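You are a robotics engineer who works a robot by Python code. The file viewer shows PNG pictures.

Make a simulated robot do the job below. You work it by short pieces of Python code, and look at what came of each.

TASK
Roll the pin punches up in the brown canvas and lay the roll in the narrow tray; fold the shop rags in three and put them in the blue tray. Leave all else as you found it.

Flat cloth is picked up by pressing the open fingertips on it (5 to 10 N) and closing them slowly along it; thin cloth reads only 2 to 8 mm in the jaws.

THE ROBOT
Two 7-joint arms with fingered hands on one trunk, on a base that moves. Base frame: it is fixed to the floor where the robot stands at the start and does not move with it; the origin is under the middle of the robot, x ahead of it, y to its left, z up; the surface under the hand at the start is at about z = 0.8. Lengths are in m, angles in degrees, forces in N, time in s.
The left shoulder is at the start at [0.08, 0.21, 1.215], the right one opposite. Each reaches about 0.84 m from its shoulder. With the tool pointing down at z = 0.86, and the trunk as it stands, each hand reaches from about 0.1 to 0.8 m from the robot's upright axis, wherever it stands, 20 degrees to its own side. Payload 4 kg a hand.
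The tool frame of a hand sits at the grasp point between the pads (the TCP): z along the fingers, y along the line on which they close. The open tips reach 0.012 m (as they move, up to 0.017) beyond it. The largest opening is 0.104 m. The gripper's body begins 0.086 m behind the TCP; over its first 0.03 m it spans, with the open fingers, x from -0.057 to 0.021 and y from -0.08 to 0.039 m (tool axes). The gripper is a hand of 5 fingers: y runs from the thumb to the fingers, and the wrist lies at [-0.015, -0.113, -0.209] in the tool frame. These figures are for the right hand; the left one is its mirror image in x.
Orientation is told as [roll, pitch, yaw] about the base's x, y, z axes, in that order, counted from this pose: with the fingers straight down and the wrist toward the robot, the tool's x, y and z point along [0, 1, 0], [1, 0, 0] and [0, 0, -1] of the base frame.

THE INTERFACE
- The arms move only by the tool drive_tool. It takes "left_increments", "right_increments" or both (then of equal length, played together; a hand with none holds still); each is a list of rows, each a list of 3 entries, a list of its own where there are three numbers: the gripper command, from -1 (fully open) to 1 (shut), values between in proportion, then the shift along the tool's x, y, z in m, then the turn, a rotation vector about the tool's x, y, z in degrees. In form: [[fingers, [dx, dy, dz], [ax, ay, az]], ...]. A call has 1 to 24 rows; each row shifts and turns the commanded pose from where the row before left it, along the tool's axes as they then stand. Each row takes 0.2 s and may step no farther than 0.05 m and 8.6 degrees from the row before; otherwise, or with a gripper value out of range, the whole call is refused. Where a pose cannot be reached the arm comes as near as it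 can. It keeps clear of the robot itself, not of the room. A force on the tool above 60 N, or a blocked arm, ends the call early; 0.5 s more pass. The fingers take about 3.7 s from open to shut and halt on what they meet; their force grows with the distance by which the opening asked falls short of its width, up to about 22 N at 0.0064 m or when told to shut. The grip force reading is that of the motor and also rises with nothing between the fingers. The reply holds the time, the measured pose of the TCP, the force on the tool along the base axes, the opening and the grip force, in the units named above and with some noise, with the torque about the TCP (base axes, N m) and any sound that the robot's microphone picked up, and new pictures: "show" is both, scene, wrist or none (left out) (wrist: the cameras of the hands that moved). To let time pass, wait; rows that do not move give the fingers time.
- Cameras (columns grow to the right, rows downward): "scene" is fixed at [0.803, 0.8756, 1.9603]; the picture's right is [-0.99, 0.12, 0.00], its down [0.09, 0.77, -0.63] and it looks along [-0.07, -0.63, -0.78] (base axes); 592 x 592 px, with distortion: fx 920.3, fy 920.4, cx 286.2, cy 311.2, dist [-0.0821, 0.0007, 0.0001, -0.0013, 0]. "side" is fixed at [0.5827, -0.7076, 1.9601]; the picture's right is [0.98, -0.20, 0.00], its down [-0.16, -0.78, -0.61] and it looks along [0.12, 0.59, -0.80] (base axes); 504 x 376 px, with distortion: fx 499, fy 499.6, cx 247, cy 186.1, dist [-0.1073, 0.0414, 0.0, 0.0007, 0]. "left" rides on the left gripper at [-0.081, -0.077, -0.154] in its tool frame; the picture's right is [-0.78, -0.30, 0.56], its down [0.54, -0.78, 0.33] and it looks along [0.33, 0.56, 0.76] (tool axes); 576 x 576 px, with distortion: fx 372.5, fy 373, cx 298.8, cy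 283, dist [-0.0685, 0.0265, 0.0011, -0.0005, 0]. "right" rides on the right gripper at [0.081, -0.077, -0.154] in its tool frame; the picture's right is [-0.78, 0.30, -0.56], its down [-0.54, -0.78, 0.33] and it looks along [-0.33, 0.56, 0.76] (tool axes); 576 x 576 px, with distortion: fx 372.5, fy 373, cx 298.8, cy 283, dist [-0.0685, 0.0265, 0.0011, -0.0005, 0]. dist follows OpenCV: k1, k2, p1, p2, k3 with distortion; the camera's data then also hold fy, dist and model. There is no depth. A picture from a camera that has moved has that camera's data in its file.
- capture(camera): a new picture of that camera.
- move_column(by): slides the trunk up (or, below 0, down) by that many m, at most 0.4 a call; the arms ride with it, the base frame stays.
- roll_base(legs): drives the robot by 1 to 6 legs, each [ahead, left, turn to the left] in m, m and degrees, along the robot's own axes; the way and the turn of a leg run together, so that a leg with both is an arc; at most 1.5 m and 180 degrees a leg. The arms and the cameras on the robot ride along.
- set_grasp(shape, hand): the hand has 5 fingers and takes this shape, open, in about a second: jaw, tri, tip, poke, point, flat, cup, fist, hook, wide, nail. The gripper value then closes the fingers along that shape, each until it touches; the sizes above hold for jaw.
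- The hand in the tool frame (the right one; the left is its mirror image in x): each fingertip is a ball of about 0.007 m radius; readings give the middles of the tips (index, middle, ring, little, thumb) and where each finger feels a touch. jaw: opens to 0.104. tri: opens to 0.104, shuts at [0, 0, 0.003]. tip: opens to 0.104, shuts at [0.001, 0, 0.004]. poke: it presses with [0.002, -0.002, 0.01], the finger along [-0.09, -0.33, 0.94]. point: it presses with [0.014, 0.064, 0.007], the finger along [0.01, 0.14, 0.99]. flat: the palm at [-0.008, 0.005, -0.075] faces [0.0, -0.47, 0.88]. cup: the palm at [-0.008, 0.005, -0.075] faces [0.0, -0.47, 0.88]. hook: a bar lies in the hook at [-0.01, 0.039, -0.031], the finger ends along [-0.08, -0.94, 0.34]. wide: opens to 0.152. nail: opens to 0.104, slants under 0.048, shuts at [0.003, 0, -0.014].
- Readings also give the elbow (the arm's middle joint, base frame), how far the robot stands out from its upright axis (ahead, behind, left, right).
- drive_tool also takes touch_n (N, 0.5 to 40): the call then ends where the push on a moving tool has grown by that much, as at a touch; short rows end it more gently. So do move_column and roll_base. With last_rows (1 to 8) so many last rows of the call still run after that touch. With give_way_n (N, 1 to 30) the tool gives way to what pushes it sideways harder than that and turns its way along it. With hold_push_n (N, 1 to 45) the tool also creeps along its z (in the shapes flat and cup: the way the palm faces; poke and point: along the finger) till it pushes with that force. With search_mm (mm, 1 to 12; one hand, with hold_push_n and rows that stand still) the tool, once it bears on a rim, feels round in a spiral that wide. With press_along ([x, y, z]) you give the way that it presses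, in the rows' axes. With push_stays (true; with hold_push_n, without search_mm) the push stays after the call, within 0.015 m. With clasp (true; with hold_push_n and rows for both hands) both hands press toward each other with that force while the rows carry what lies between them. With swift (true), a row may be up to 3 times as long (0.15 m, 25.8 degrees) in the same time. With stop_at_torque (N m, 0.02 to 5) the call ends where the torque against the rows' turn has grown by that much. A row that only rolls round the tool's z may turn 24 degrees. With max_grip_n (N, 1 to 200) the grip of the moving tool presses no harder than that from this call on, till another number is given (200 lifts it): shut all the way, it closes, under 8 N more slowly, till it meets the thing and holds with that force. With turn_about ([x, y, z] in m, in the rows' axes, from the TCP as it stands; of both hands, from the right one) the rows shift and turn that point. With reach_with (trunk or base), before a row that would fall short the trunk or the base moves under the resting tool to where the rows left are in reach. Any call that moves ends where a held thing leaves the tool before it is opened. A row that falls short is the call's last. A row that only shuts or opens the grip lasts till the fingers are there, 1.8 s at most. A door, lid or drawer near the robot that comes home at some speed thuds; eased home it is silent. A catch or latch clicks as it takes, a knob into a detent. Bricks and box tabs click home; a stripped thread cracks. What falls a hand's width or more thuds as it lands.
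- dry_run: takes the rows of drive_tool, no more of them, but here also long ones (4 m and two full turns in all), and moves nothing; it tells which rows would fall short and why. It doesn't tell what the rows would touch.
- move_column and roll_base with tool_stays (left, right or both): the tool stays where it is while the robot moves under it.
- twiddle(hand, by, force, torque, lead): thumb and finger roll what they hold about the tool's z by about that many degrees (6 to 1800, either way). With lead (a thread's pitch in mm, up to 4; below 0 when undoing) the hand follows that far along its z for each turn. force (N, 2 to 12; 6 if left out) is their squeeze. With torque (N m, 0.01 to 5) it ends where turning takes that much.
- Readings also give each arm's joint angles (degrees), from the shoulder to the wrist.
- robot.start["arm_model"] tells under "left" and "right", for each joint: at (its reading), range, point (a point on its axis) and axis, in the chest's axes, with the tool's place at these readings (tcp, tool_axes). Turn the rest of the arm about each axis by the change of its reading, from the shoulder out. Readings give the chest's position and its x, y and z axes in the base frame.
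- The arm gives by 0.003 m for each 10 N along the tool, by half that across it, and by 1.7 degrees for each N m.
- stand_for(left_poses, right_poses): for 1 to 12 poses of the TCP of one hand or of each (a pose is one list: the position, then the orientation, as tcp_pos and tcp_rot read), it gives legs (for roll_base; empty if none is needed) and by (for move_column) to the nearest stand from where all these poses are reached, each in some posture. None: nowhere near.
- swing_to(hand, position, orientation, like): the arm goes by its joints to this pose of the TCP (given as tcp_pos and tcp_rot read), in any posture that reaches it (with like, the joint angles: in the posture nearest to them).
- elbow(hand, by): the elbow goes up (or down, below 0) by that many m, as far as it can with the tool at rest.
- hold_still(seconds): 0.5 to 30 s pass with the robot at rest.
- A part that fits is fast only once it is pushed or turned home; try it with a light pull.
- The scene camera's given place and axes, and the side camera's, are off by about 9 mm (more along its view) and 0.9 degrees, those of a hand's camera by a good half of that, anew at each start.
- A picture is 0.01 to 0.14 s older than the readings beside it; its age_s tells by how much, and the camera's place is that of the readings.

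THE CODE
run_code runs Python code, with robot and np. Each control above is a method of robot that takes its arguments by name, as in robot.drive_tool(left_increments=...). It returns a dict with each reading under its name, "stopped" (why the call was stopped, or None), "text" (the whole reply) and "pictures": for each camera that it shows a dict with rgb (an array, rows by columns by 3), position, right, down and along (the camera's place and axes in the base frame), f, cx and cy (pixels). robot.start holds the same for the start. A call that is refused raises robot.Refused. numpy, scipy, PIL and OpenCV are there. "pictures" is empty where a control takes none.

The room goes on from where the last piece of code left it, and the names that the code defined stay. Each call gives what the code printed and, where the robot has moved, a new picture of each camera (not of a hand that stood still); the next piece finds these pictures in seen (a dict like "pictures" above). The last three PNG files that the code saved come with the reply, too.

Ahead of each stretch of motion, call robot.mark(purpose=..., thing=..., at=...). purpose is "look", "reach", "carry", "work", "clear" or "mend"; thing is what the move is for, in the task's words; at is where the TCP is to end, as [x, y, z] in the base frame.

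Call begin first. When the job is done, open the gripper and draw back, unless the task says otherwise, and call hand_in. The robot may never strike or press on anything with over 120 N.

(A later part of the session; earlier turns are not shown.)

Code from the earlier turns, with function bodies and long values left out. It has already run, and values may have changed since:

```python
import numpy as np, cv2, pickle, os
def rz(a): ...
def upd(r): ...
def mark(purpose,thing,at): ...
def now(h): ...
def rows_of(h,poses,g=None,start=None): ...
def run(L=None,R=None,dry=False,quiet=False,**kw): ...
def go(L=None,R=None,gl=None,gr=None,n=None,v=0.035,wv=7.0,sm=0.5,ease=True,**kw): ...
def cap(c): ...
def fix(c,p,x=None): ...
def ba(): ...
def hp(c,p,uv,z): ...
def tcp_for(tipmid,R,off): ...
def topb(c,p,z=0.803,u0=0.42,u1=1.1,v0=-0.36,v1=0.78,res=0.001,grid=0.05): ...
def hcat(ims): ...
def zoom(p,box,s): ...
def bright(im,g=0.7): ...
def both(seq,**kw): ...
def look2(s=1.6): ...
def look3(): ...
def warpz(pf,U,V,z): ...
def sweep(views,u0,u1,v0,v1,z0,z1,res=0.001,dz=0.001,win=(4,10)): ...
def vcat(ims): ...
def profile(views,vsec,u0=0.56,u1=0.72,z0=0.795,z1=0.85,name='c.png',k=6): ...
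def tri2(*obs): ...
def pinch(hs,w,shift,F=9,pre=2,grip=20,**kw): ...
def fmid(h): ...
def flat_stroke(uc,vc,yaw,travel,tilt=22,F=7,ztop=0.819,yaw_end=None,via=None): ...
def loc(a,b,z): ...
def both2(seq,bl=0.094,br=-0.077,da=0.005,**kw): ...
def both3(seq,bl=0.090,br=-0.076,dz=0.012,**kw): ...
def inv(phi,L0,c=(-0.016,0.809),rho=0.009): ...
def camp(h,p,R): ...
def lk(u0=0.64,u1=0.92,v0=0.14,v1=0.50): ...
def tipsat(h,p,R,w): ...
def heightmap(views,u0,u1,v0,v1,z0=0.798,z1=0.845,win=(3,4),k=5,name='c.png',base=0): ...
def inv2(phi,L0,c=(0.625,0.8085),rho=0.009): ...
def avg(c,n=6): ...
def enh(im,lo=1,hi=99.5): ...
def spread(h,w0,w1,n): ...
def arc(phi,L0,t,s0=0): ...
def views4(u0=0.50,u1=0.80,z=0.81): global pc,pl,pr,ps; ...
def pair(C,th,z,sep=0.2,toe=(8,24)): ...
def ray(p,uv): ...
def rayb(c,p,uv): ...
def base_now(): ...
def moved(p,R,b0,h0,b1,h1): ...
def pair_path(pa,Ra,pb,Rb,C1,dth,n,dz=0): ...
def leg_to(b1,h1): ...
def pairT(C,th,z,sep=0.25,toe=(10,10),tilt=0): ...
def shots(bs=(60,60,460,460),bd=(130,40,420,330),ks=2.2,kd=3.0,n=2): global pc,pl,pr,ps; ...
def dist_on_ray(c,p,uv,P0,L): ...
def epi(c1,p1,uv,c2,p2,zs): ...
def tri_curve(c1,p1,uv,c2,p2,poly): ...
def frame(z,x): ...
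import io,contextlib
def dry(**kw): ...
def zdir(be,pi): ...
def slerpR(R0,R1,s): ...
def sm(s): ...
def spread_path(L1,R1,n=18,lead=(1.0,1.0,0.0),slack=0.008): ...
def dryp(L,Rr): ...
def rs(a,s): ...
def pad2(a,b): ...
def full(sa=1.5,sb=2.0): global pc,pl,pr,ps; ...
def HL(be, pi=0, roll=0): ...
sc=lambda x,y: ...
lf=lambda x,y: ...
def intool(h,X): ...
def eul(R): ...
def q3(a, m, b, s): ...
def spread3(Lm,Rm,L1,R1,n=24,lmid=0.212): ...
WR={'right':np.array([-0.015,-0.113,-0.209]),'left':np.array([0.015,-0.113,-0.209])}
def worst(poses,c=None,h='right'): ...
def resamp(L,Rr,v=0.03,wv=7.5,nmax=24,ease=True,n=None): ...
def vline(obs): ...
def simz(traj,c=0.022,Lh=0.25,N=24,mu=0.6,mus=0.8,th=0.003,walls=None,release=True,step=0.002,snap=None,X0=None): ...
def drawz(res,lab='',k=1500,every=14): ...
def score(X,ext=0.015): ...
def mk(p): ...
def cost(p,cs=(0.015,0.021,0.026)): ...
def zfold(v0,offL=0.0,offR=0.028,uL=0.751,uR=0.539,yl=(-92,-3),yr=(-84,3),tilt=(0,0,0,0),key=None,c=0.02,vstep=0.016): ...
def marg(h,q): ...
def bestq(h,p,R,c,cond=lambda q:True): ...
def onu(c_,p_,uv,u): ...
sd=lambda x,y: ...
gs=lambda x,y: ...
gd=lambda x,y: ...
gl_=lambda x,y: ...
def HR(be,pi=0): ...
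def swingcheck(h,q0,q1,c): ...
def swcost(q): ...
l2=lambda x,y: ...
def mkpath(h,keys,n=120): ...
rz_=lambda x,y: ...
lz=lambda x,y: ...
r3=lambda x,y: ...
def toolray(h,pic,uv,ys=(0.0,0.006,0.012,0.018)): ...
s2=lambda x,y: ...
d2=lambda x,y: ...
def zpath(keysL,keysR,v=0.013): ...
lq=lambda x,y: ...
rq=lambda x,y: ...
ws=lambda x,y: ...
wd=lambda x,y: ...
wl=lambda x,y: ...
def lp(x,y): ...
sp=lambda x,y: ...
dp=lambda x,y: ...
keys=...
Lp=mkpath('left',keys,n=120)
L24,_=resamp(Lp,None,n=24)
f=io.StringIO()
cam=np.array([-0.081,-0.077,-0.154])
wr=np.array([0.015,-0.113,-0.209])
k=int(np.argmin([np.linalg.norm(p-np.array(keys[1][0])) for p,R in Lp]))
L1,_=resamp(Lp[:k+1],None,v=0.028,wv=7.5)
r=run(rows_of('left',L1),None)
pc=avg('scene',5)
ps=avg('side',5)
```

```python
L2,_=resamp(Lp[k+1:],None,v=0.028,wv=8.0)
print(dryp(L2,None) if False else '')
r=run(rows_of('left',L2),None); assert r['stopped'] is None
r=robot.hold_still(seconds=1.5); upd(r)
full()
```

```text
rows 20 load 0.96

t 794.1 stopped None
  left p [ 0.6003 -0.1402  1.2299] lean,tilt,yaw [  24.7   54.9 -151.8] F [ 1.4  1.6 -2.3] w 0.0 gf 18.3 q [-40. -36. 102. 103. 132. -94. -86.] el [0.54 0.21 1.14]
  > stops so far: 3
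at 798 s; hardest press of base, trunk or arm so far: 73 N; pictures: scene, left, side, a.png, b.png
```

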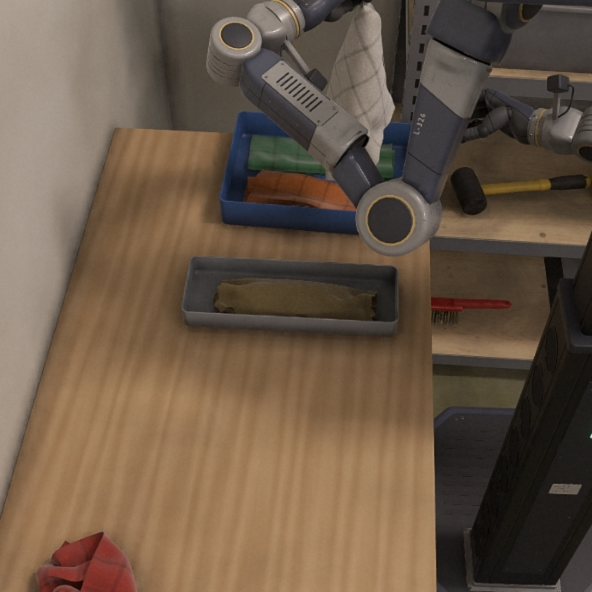

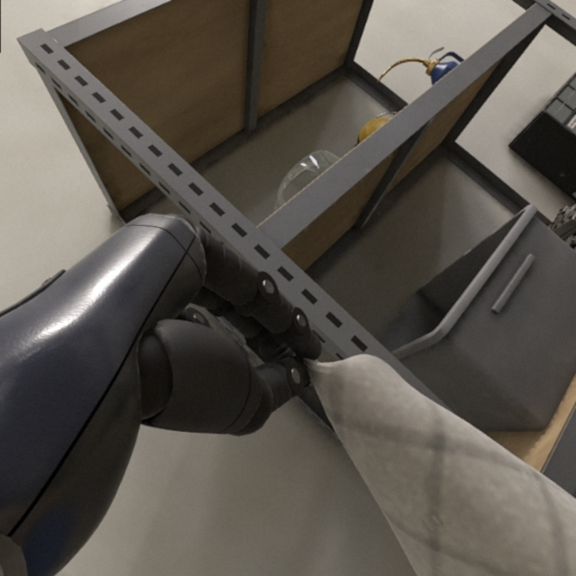

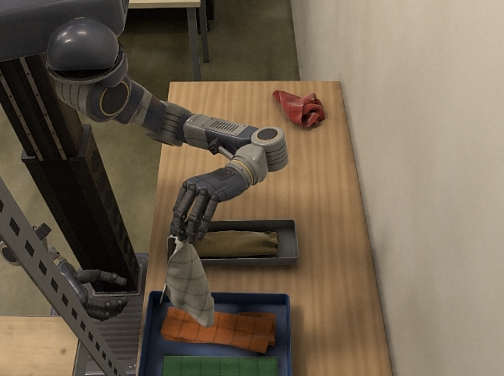

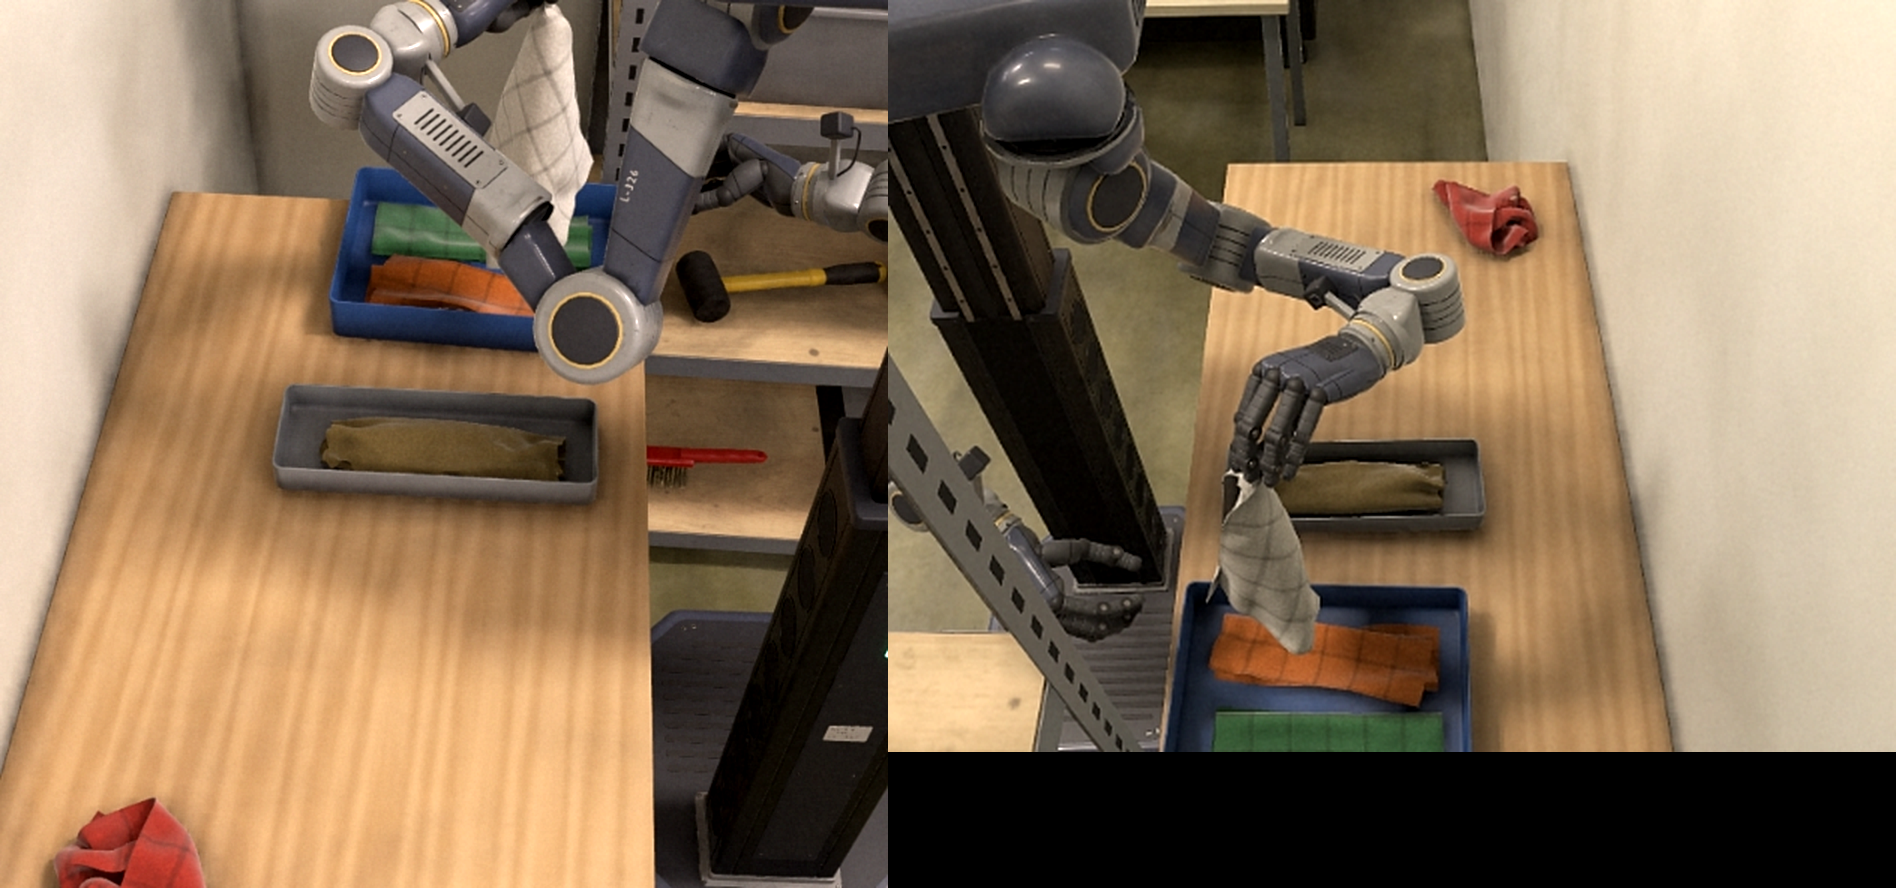

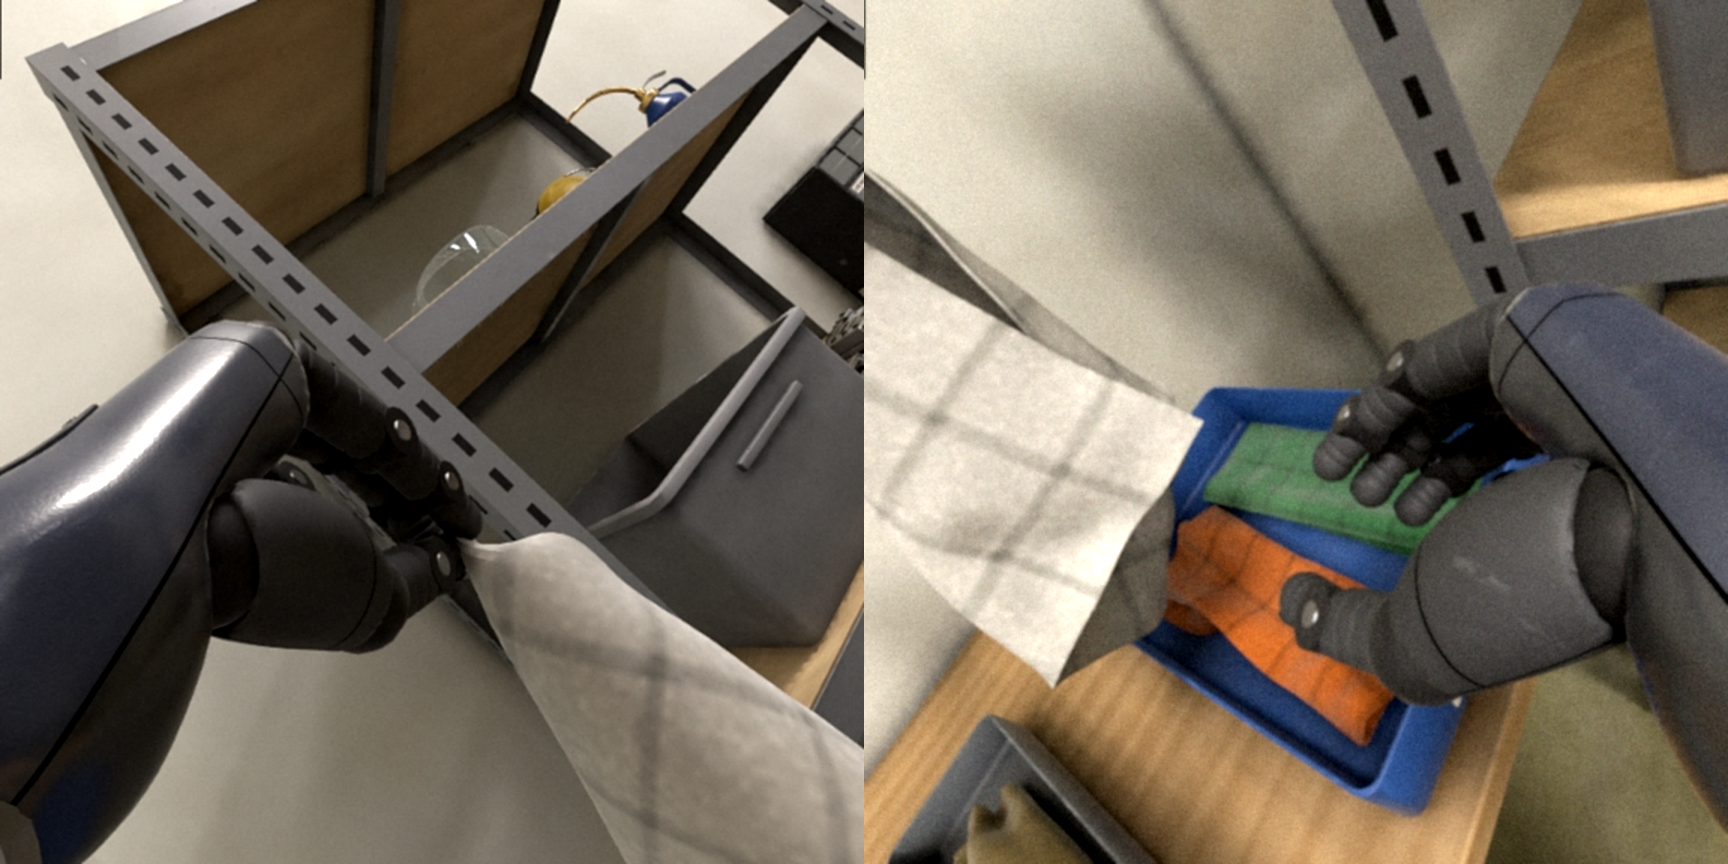

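```python
pr=cap('right'); pc=cap('scene'); ps=cap('side')
enh(zoom(pr,(0,90,280,480),3.5)).save('a.png'); enh(zoom(ps,(140,220,230,340),10)).save('b.png'); enh(zoom(pc,(310,0,410,190),7)).save('c.png')
```

```text
at 799 s; hardest press of base, trunk or arm so far: 73 N; pictures: a.png, b.png, c.png
```

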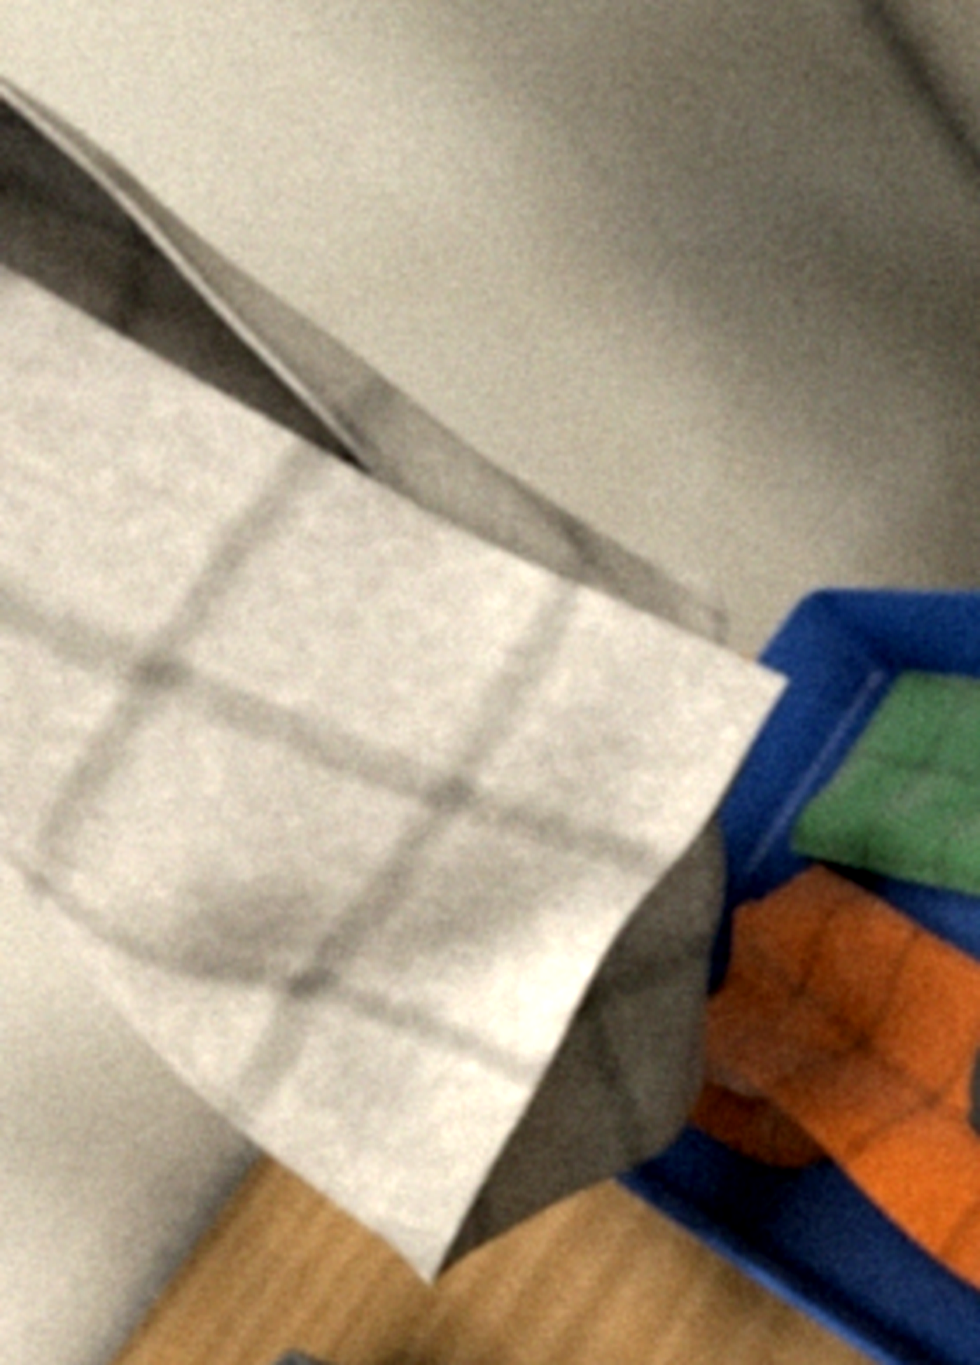

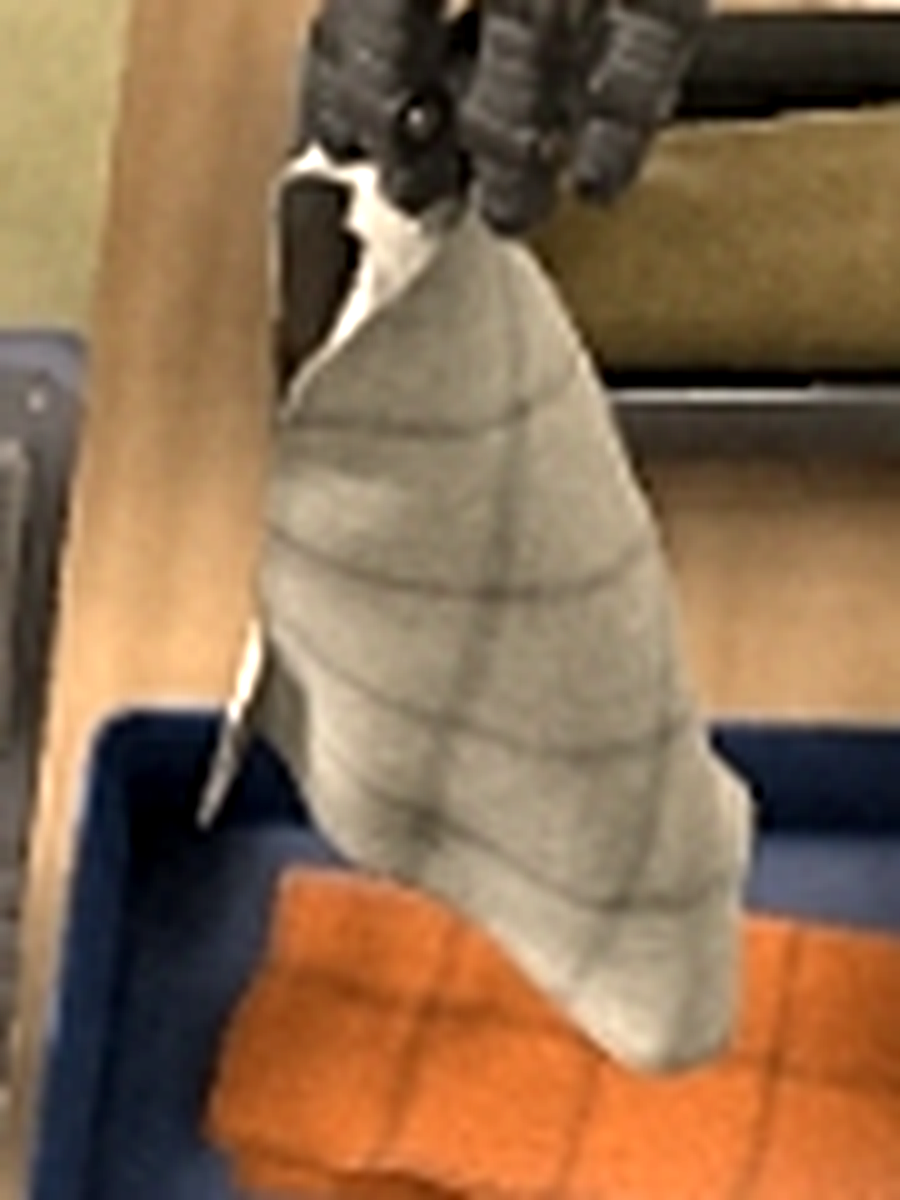

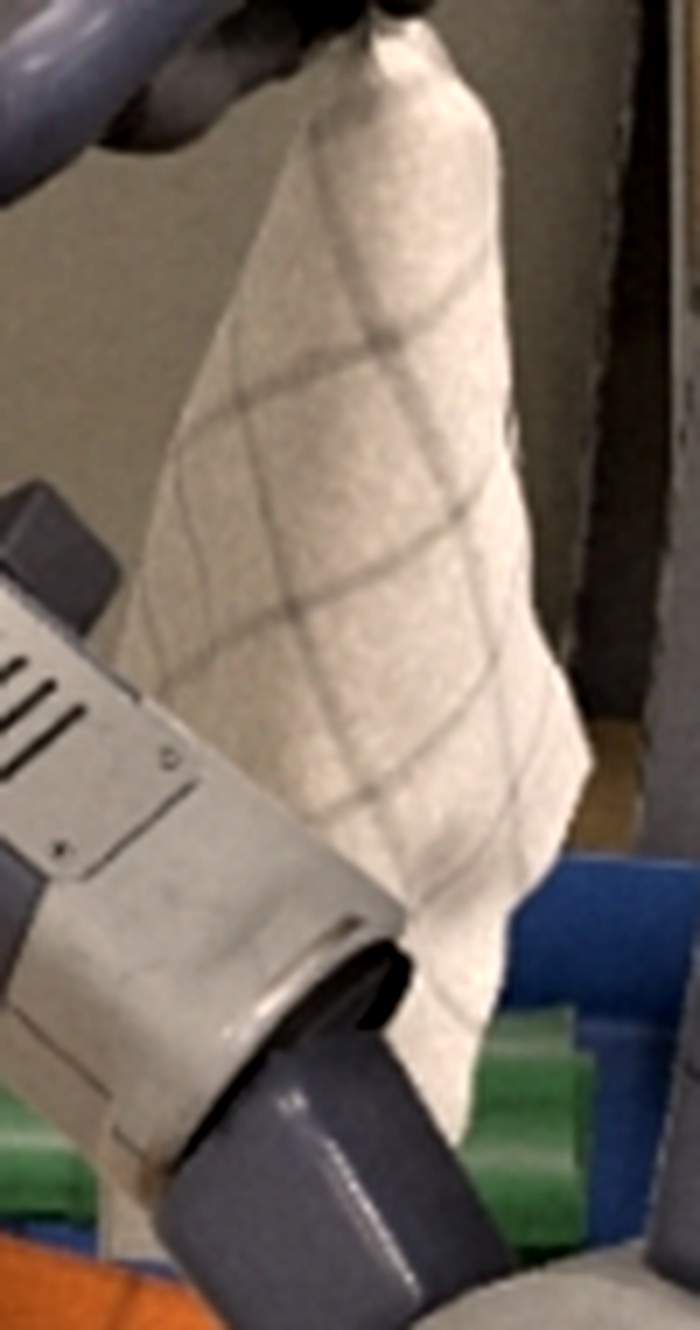

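```python
rp=lambda x,y:(x/3.5,90+y/3.5); dp=lambda x,y:(140+x/10,220+y/10); sp=lambda x,y:(310+x/7,y/7)
Q={}
Q['G']=tri2(('right',pr,rp(788,680)),('side',ps,dp(200,828)),('scene',pc,sp(594,762)))
Q['G2']=tri2(('right',pr,rp(788,680)),('side',ps,dp(200,828)))
Q['X11']=tri2(('right',pr,rp(453,792)),('scene',pc,sp(513,795)))
Q['X21']=tri2(('right',pr,rp(160,672)),('scene',pc,sp(494,658)))
Q['X12']=tri2(('right',pr,rp(310,983)),('scene',pc,sp(415,912)))
Q['E01']=tri2(('right',pr,rp(660,872)),('scene',pc,sp(527,890)))
Q['E02']=tri2(('right',pr,rp(530,1082)),('scene',pc,sp(485,1030)))
Q['E10']=tri2(('right',pr,rp(572,583)),('scene',pc,sp(562,680)))
for k_,(X,e) in Q.items(): print(k_,X.round(4),e)
Pp=np.array([Q[k_][0] for k_ in ('G','X11','E01','E10','X21')]); n=np.linalg.svd(Pp-Pp.mean(0))[2][2]; print(n)
print(np.linalg.norm(Q['G'][0]-now('left')[0]))
```

```text
G [ 0.5338 -0.1714  1.0059] [0.0012, 0.0015, 0.0017]
G2 [ 0.5352 -0.1714  1.005 ] [0.0007, 0.0007]
X11 [ 0.5536 -0.1226  1.0358] [0.0002, 0.0002]
X21 [ 0.5612 -0.1132  1.0802] [0.0004, 0.0004]
X12 [ 0.5745 -0.0878  1.0284] [0.0011, 0.0011]
E01 [ 0.5472 -0.1322  0.9993] [0.0008, 0.0008]
E02 [ 0.5563 -0.0913  0.9925] [0.0007, 0.0007]
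E10 [ 0.543  -0.1578  1.0437] [0.0025, 0.0025]
[-0.9425  0.3213  0.0916]
0.23518170269591868
at 799 s; hardest press of base, trunk or arm so far: 73 N; pictures: none, as the robot has not moved
```

```python
G=Q['G'][0]; pL,RL=now('left'); off=G-pL
for dy,sh in [(0,(0,0,0)),(0,(0.01,0.05,0)),(-15,(0.01,0.02,0)),(-25,(0.01,0.0,0)),(-35,(0.02,0.0,0))]:
    Rz_=rz(dy); pL2=pL+np.array(sh); G2=pL2+Rz_@off
    print('holder',dy,sh,G2.round(3),dry(L=[(pL2,Rz_@RL)]) if (dy or any(sh)) else '')
    for be in (30,45,58):
        Rr_=HR(be,10); pt=G2-Rr_@np.array([-0.019,0.004,-0.016]); pre=pt-Rr_[:,2]*0.045
        print('   be',be,'mismatch',71+dy-be,pt.round(3),'worst',worst([(pre,Rr_),(pt,Rr_)]).round(3),dry(R=[(pre,Rr_),(pt,Rr_)]), np.round(eul(Rr_)))
```

```text
holder 0 (0, 0, 0) [ 0.534 -0.171  1.006] 
   be 30 mismatch 41 [ 0.548 -0.158  1.022] worst [-0.228 -0.214] OK [-60.   0.  80.]
   be 45 mismatch 26 [ 0.544 -0.155  1.022] worst [-0.225 -0.214] OK [-45.   0.  80.]
   be 58 mismatch 13 [ 0.541 -0.153  1.022] worst [-0.211 -0.203] OK [-32.   0.  80.]
holder 0 (0.01, 0.05, 0) [ 0.544 -0.121  1.006] OK
   be 30 mismatch 41 [ 0.558 -0.108  1.022] worst [-0.221 -0.204] OK [-60.   0.  80.]
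   be 45 mismatch 26 [ 0.554 -0.105  1.022] worst [-0.223 -0.209] OK [-45.   0.  80.]
   be 58 mismatch 13 [ 0.551 -0.103  1.022] worst [-0.214 -0.203] OK [-32.   0.  80.]
holder -15 (0.01, 0.02, 0) [ 0.538 -0.133  1.006] OK
   be 30 mismatch 26 [ 0.553 -0.12   1.022] worst [-0.224 -0.208] OK [-60.   0.  80.]
   be 45 mismatch 11 [ 0.549 -0.117  1.022] worst [-0.224 -0.212] OK [-45.   0.  80.]
   be 58 mismatch -2 [ 0.545 -0.115  1.022] worst [-0.215 -0.205] OK [-32.   0.  80.]
holder -25 (0.01, 0.0, 0) [ 0.537 -0.14   1.006] OK
   be 30 mismatch 16 [ 0.551 -0.127  1.022] worst [-0.225 -0.209] OK [-60.   0.  80.]
   be 45 mismatch 1 [ 0.548 -0.124  1.022] worst [-0.225 -0.212] OK [-45.   0.  80.]
   be 58 mismatch -12 [ 0.544 -0.122  1.022] worst [-0.215 -0.205] OK [-32.   0.  80.]
holder -35 (0.02, 0.0, 0) [ 0.548 -0.127  1.006] OK
   be 30 mismatch 6 [ 0.562 -0.114  1.022] worst [-0.221 -0.204] OK [-60.   0.  80.]
   be 45 mismatch -9 [ 0.559 -0.111  1.022] worst [-0.222 -0.208] OK [-45.   0.  80.]
   be 58 mismatch -22 [ 0.555 -0.109  1.022] worst [-0.212 -0.201] OK [-32.   0.  80.]
at 799 s; hardest press of base, trunk or arm so far: 73 N; pictures: scene, side
```

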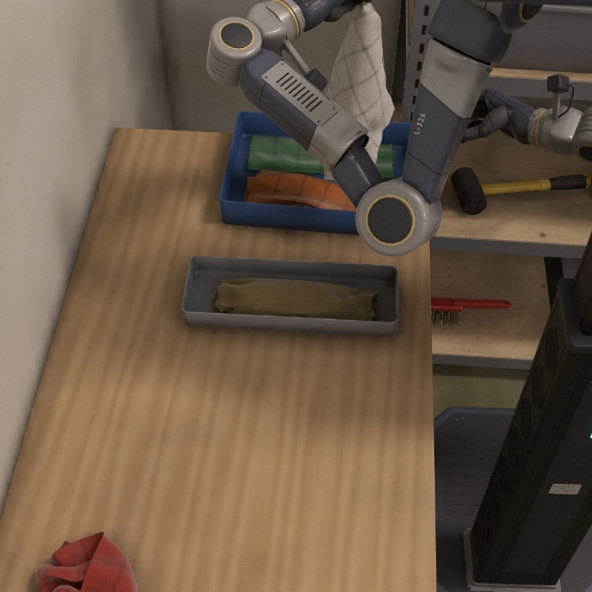

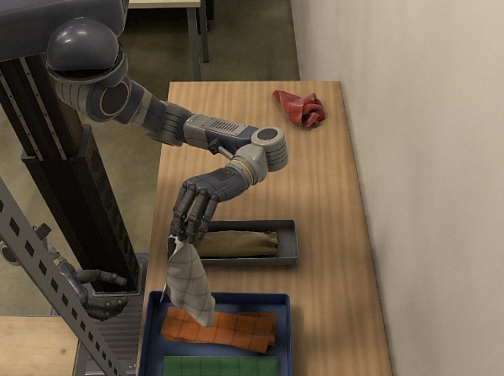

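```python
Rz_=rz(-20); pL2=pL+np.array([0.01,0.02,0]); G2=pL2+Rz_@off
Rr_=HR(42,10); pt=G2-Rr_@np.array([-0.019,0.004,-0.016]); pre=pt-Rr_[:,2]*0.06
pR,RR=now('right'); n=8; L=[];Rr=[]
for i in range(1,n+1):
    s=sm(min(1,i/6)); t=sm(i/n)
    L.append((pL+(pL2-pL)*s,slerpR(RL,Rz_@RL,s))); Rr.append((pR+(pre-pR)*t,slerpR(RR,Rr_,t)))
print(G2,pre,dryp(L,Rr),worst(Rr).round(3),[(p+R@WR['right']).round(3).tolist() for p,R in Rr[-1:]])
mark('reach','white shop rag',pt)
r=run(rows_of('left',L),rows_of('right',Rr)); assert r['stopped'] is None
r=robot.hold_still(seconds=1.0); upd(r)
pr=cap('right'); pc=cap('scene'); ps=cap('side')
enh(zoom(pr,(0,0,576,576),2)).save('a.png'); enh(zoom(ps,(100,200,230,340),8)).save('b.png'); enh(zoom(pc,(310,0,450,190),6)).save('c.png')
```

```text
[ 0.5372 -0.1267  1.0059] [ 0.5048 -0.1505  1.0322] OK [-0.224 -0.227 -0.23  -0.231 -0.232 -0.231 -0.23  -0.229] [[0.274, -0.206, 1.054]]
t 801.7 stopped None
  left p [ 0.6108 -0.1196  1.2289] lean,tilt,yaw [  25.    54.7 -172. ] F [ 0.6  0.4 -1. ] w 0.0 gf 17.7 q [ -57.  -46.  107.   88.  143. -108.  -91.] el [0.62 0.2  1.18]
  right p [ 0.5041 -0.1498  1.0325] lean,tilt,yaw [ 79.8  -0.1 -48. ] F [0.5 2.8 3. ] w 0.0289 gf 0.0 q [-76.  19.  50.  64.  72. -62. -16.] el [0.12 0.05 1.1 ]
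  > stops so far: 3
at 803 s; hardest press of base, trunk or arm so far: 73 N; pictures: scene, right, left, side, a.png, b.png, c.png
```

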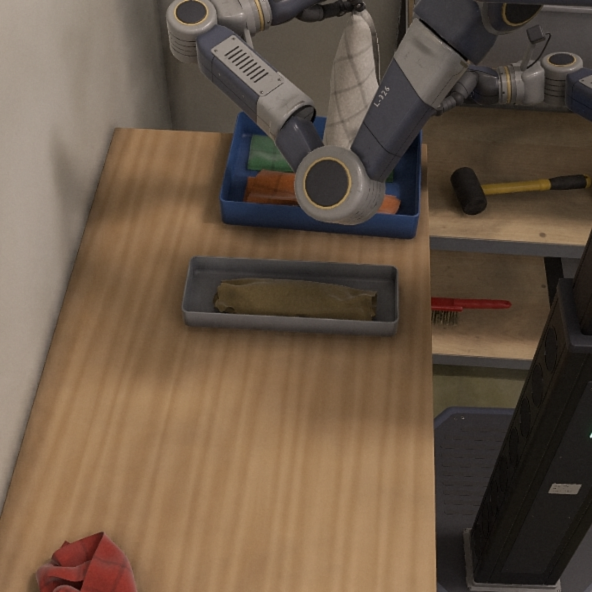

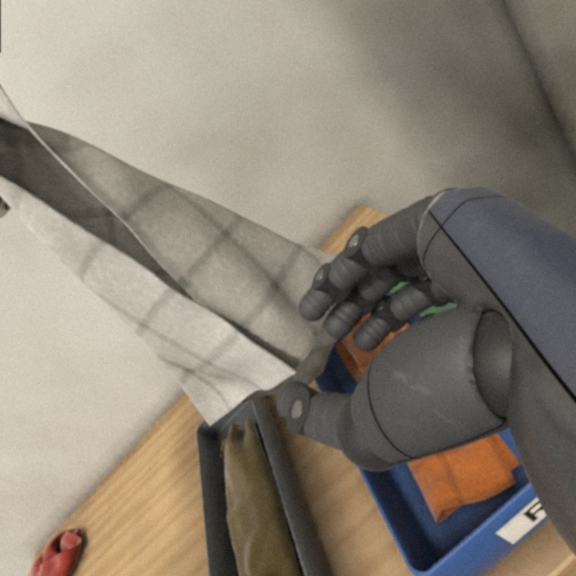

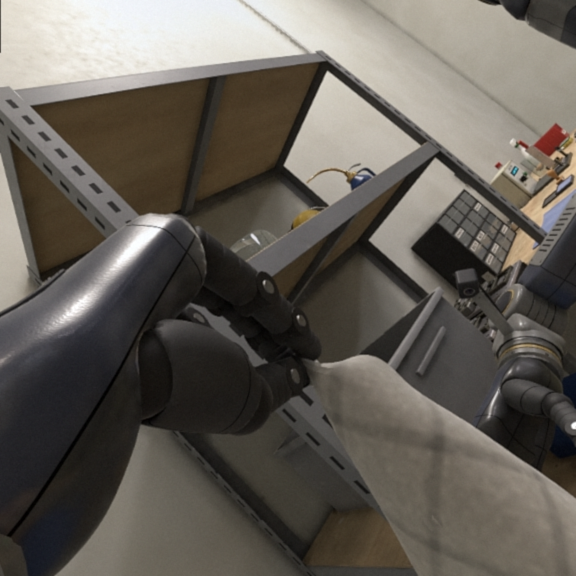

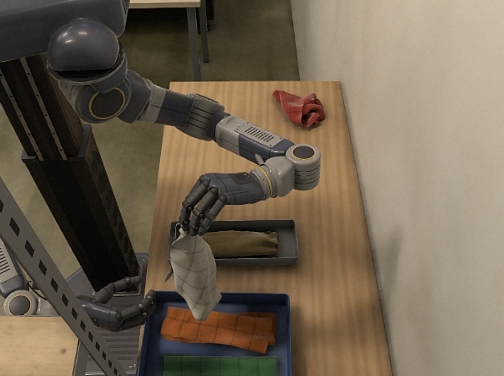

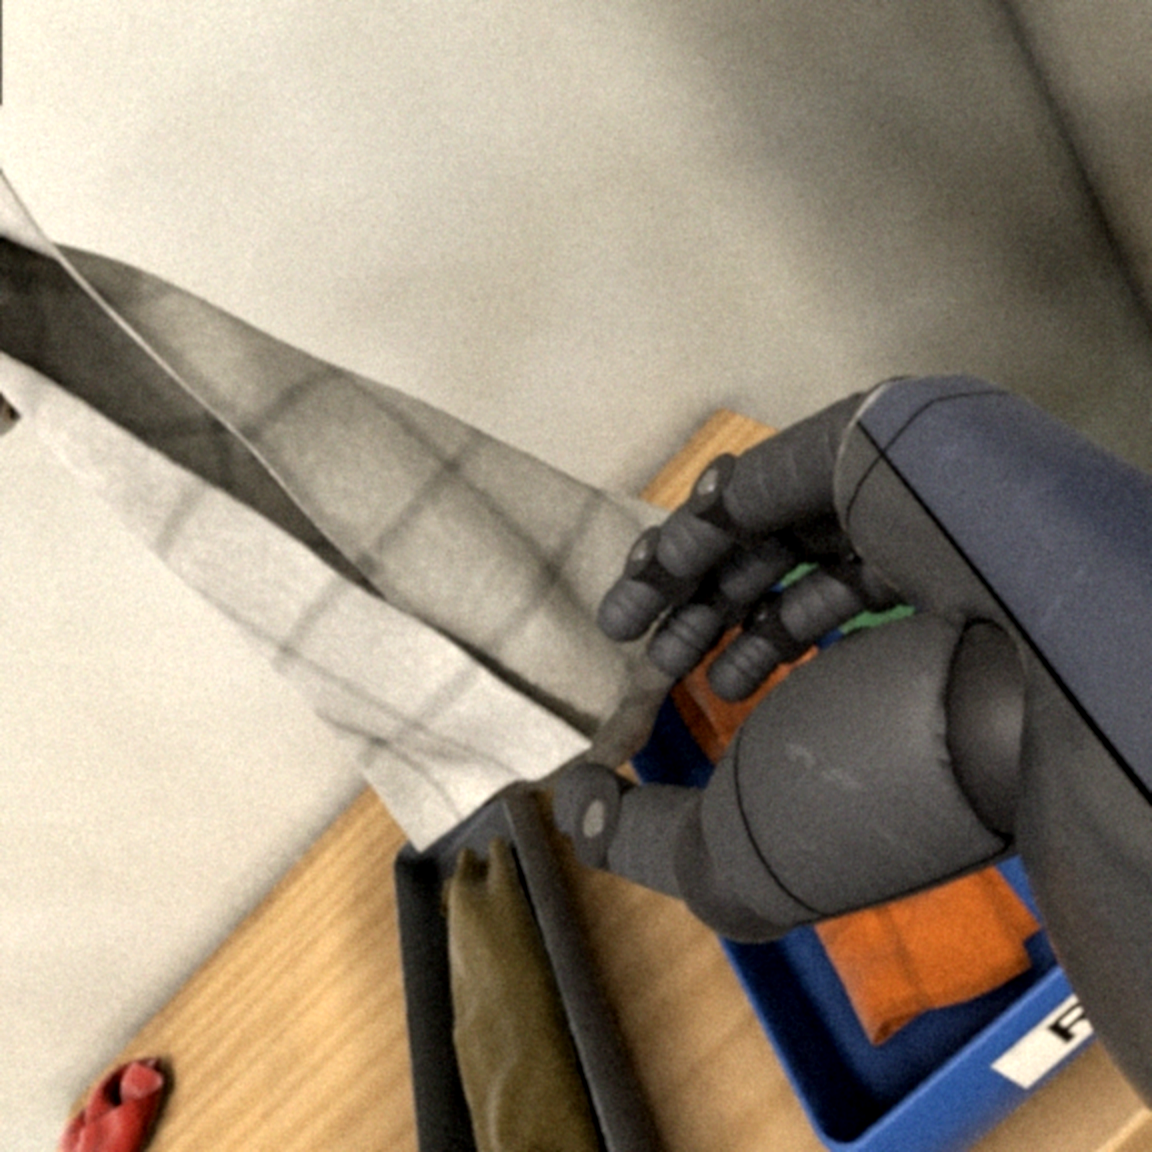

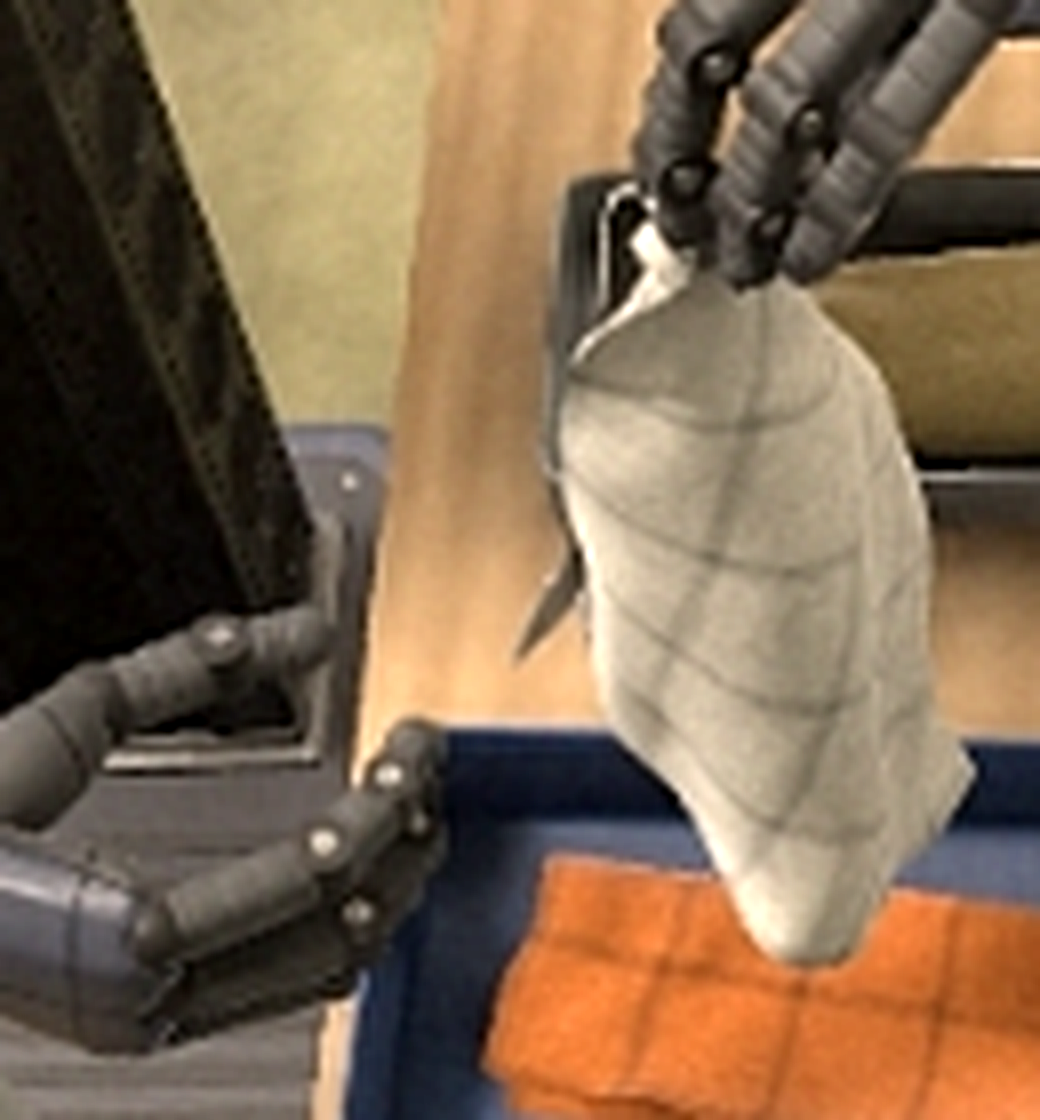

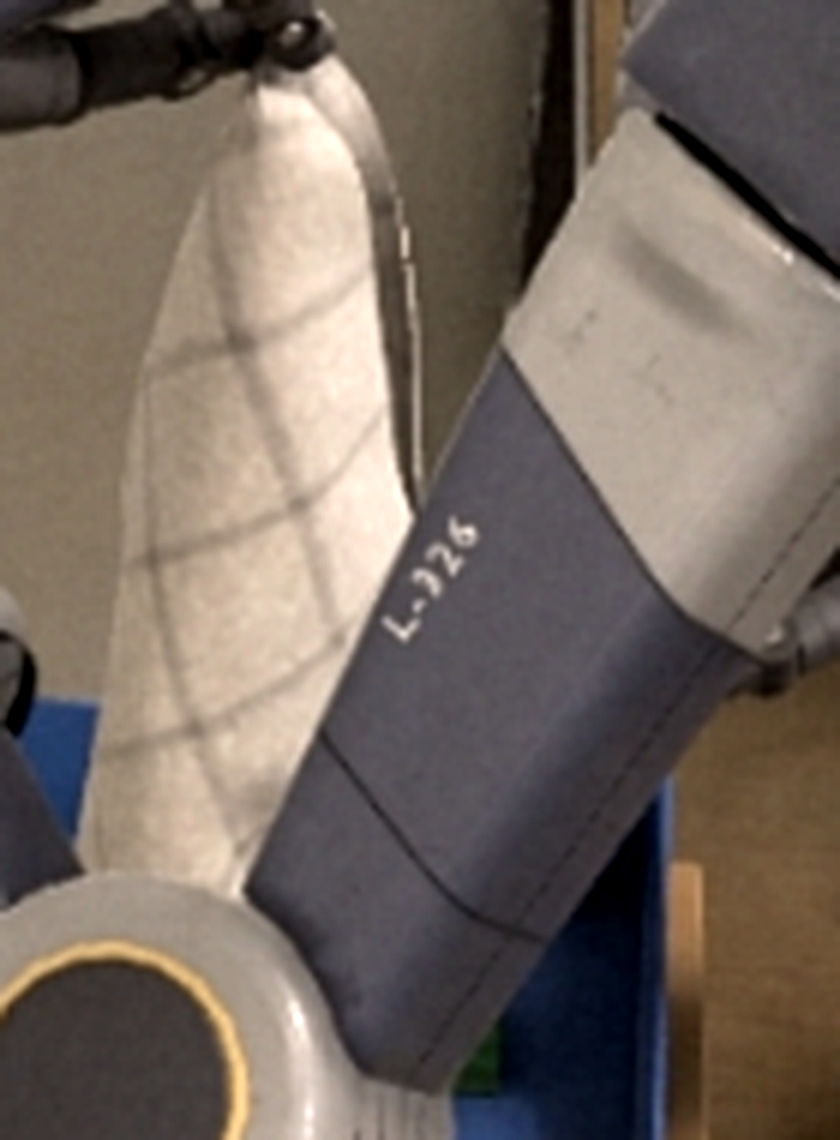

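```python
rp=lambda x,y:(x/2,y/2); dp=lambda x,y:(100+x/8,200+y/8); sp=lambda x,y:(310+x/6,y/6)
G,e=tri2(('right',pr,rp(592,743)),('side',ps,dp(513,665))); print(G,e,intool('right',G))
# other flap: grid points
for nm,a,b in [('o_line3edge',(372,560),(600,600)),('o_X3',(455,465),(690,665)),('o_X4',(555,570),(670,750)),('o_line2edge',(255,430),(562,472))]:
    X,e=tri2(('right',pr,rp(*a)),('side',ps,dp(*b))); print(nm,X.round(3),e,intool('right',X).round(3))
for nm,a in [('E10',(478,668)),('X11',(413,725)),('E01',(510,780)),('E20',(340,582))]:
    print(nm,toolray('right',pr,rp(*a),ys=(-0.01,0,0.01,0.02)))
```

```text
[ 0.5403 -0.1268  1.0033] [0.0005, 0.0005] [-0.0214  0.0069  0.0469]
o_line3edge [ 0.571 -0.134  1.076] [0.0099, 0.0099] [0.053 0.033 0.052]
o_X3 [ 0.596 -0.16   1.074] [0.0016, 0.0016] [0.051 0.069 0.053]
o_X4 [ 0.586 -0.158  1.026] [0.0041, 0.0041] [0.004 0.061 0.056]
o_line2edge [ 0.569 -0.135  1.126] [0.0006, 0.0006] [0.102 0.032 0.041]
E10 [[0.0337, -0.01, 0.0017], [0.0266, 0.0, 0.0248], [0.0195, 0.01, 0.0478], [0.0125, 0.02, 0.0709]]
X11 [[0.0268, -0.01, 0.0573], [0.0186, 0.0, 0.0894], [0.0105, 0.01, 0.1215], [0.0023, 0.02, 0.1535]]
E01 [[-0.0069, -0.01, 0.0596], [-0.0205, 0.0, 0.092], [-0.0342, 0.01, 0.1244], [-0.0478, 0.02, 0.1569]]
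E20 [[0.0673, -0.01, -0.0001], [0.0656, 0.0, 0.0227], [0.064, 0.01, 0.0455], [0.0624, 0.02, 0.0682]]
at 803 s; hardest press of base, trunk or arm so far: 73 N; pictures: none, as the robot has not moved
```

```python
enh(zoom(pr,(130,230,370,440),6)).save('a.png')
for b in [(610,710),(595,650),(590,600),(575,530),(650,770)]:
    print(b,[intool('right',hp('side',ps,dp(*b),z)).round(3).tolist() for z in (0.99,1.01,1.03,1.05,1.07)])
```

```text
(610, 710) [[-0.032, 0.028, 0.063], [-0.013, 0.037, 0.055], [0.006, 0.046, 0.047], [0.025, 0.055, 0.04], [0.044, 0.064, 0.032]]
(595, 650) [[-0.03, 0.012, 0.071], [-0.012, 0.021, 0.063], [0.007, 0.03, 0.055], [0.026, 0.04, 0.047], [0.045, 0.049, 0.039]]
(590, 600) [[-0.029, -0.001, 0.079], [-0.01, 0.009, 0.071], [0.009, 0.018, 0.063], [0.028, 0.028, 0.055], [0.046, 0.037, 0.047]]
(575, 530) [[-0.027, -0.021, 0.09], [-0.008, -0.011, 0.081], [0.01, -0.001, 0.073], [0.029, 0.009, 0.065], [0.048, 0.019, 0.056]]
(650, 770) [[-0.032, 0.049, 0.06], [-0.013, 0.058, 0.052], [0.005, 0.067, 0.044], [0.024, 0.075, 0.037], [0.043, 0.084, 0.029]]
at 803 s; hardest press of base, trunk or arm so far: 73 N; pictures: a.png
```

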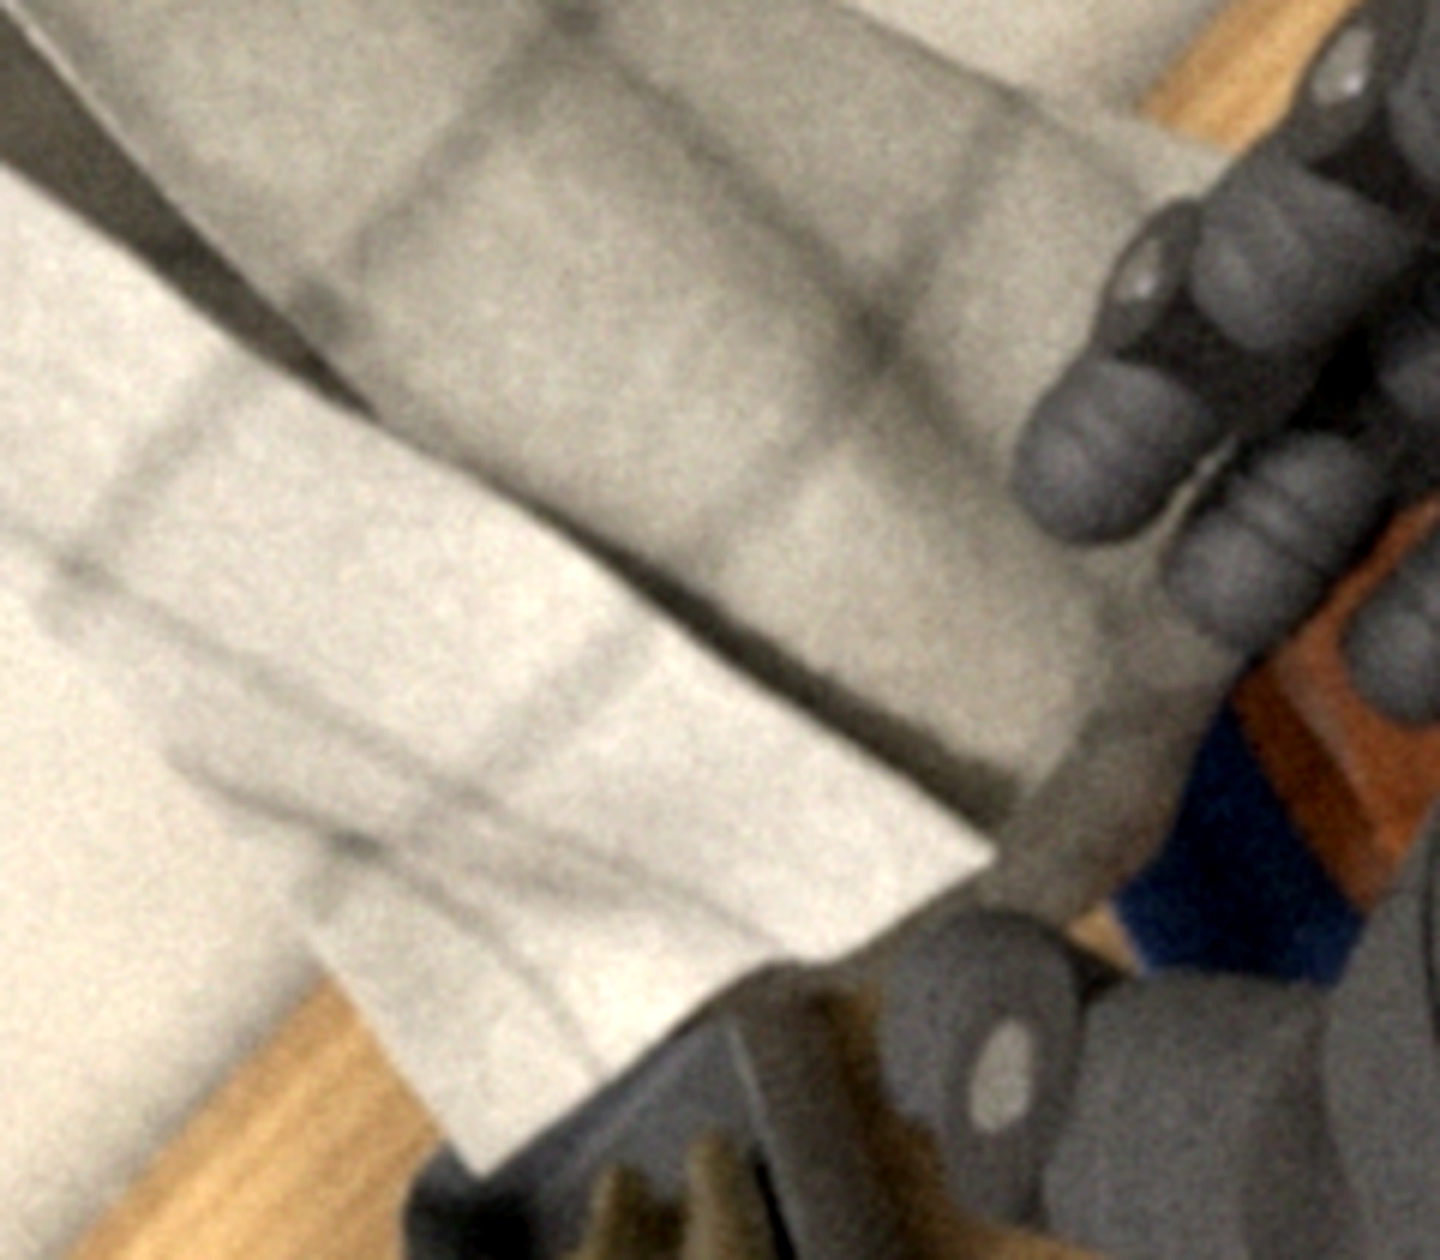

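```python
pR,RR=now('right'); pt=pR+RR@np.array([-0.003,0.0,0.061])
mark('reach','white shop rag',pt)
r=go(R=[(pt,RR)],v=0.016); assert r['stopped'] is None
pr=cap('right'); pc=cap('scene'); ps=cap('side')
enh(zoom(pr,(130,200,430,480),4.5)).save('a.png'); enh(zoom(ps,(100,200,230,340),8)).save('b.png')
```

```text
t 804.5 stopped None
  right p [ 0.5482 -0.1094  1.0188] lean,tilt,yaw [ 79.8  -0.1 -47.9] F [-0.6  4.1  0.6] w 0.0289 gf 0.0 q [-83.  20.  49.  60.  76. -53. -20.] el [0.13 0.06 1.1 ]
  > stops so far: 3
at 805 s; hardest press of base, trunk or arm so far: 73 N; pictures: scene, right, side, a.png, b.png
```

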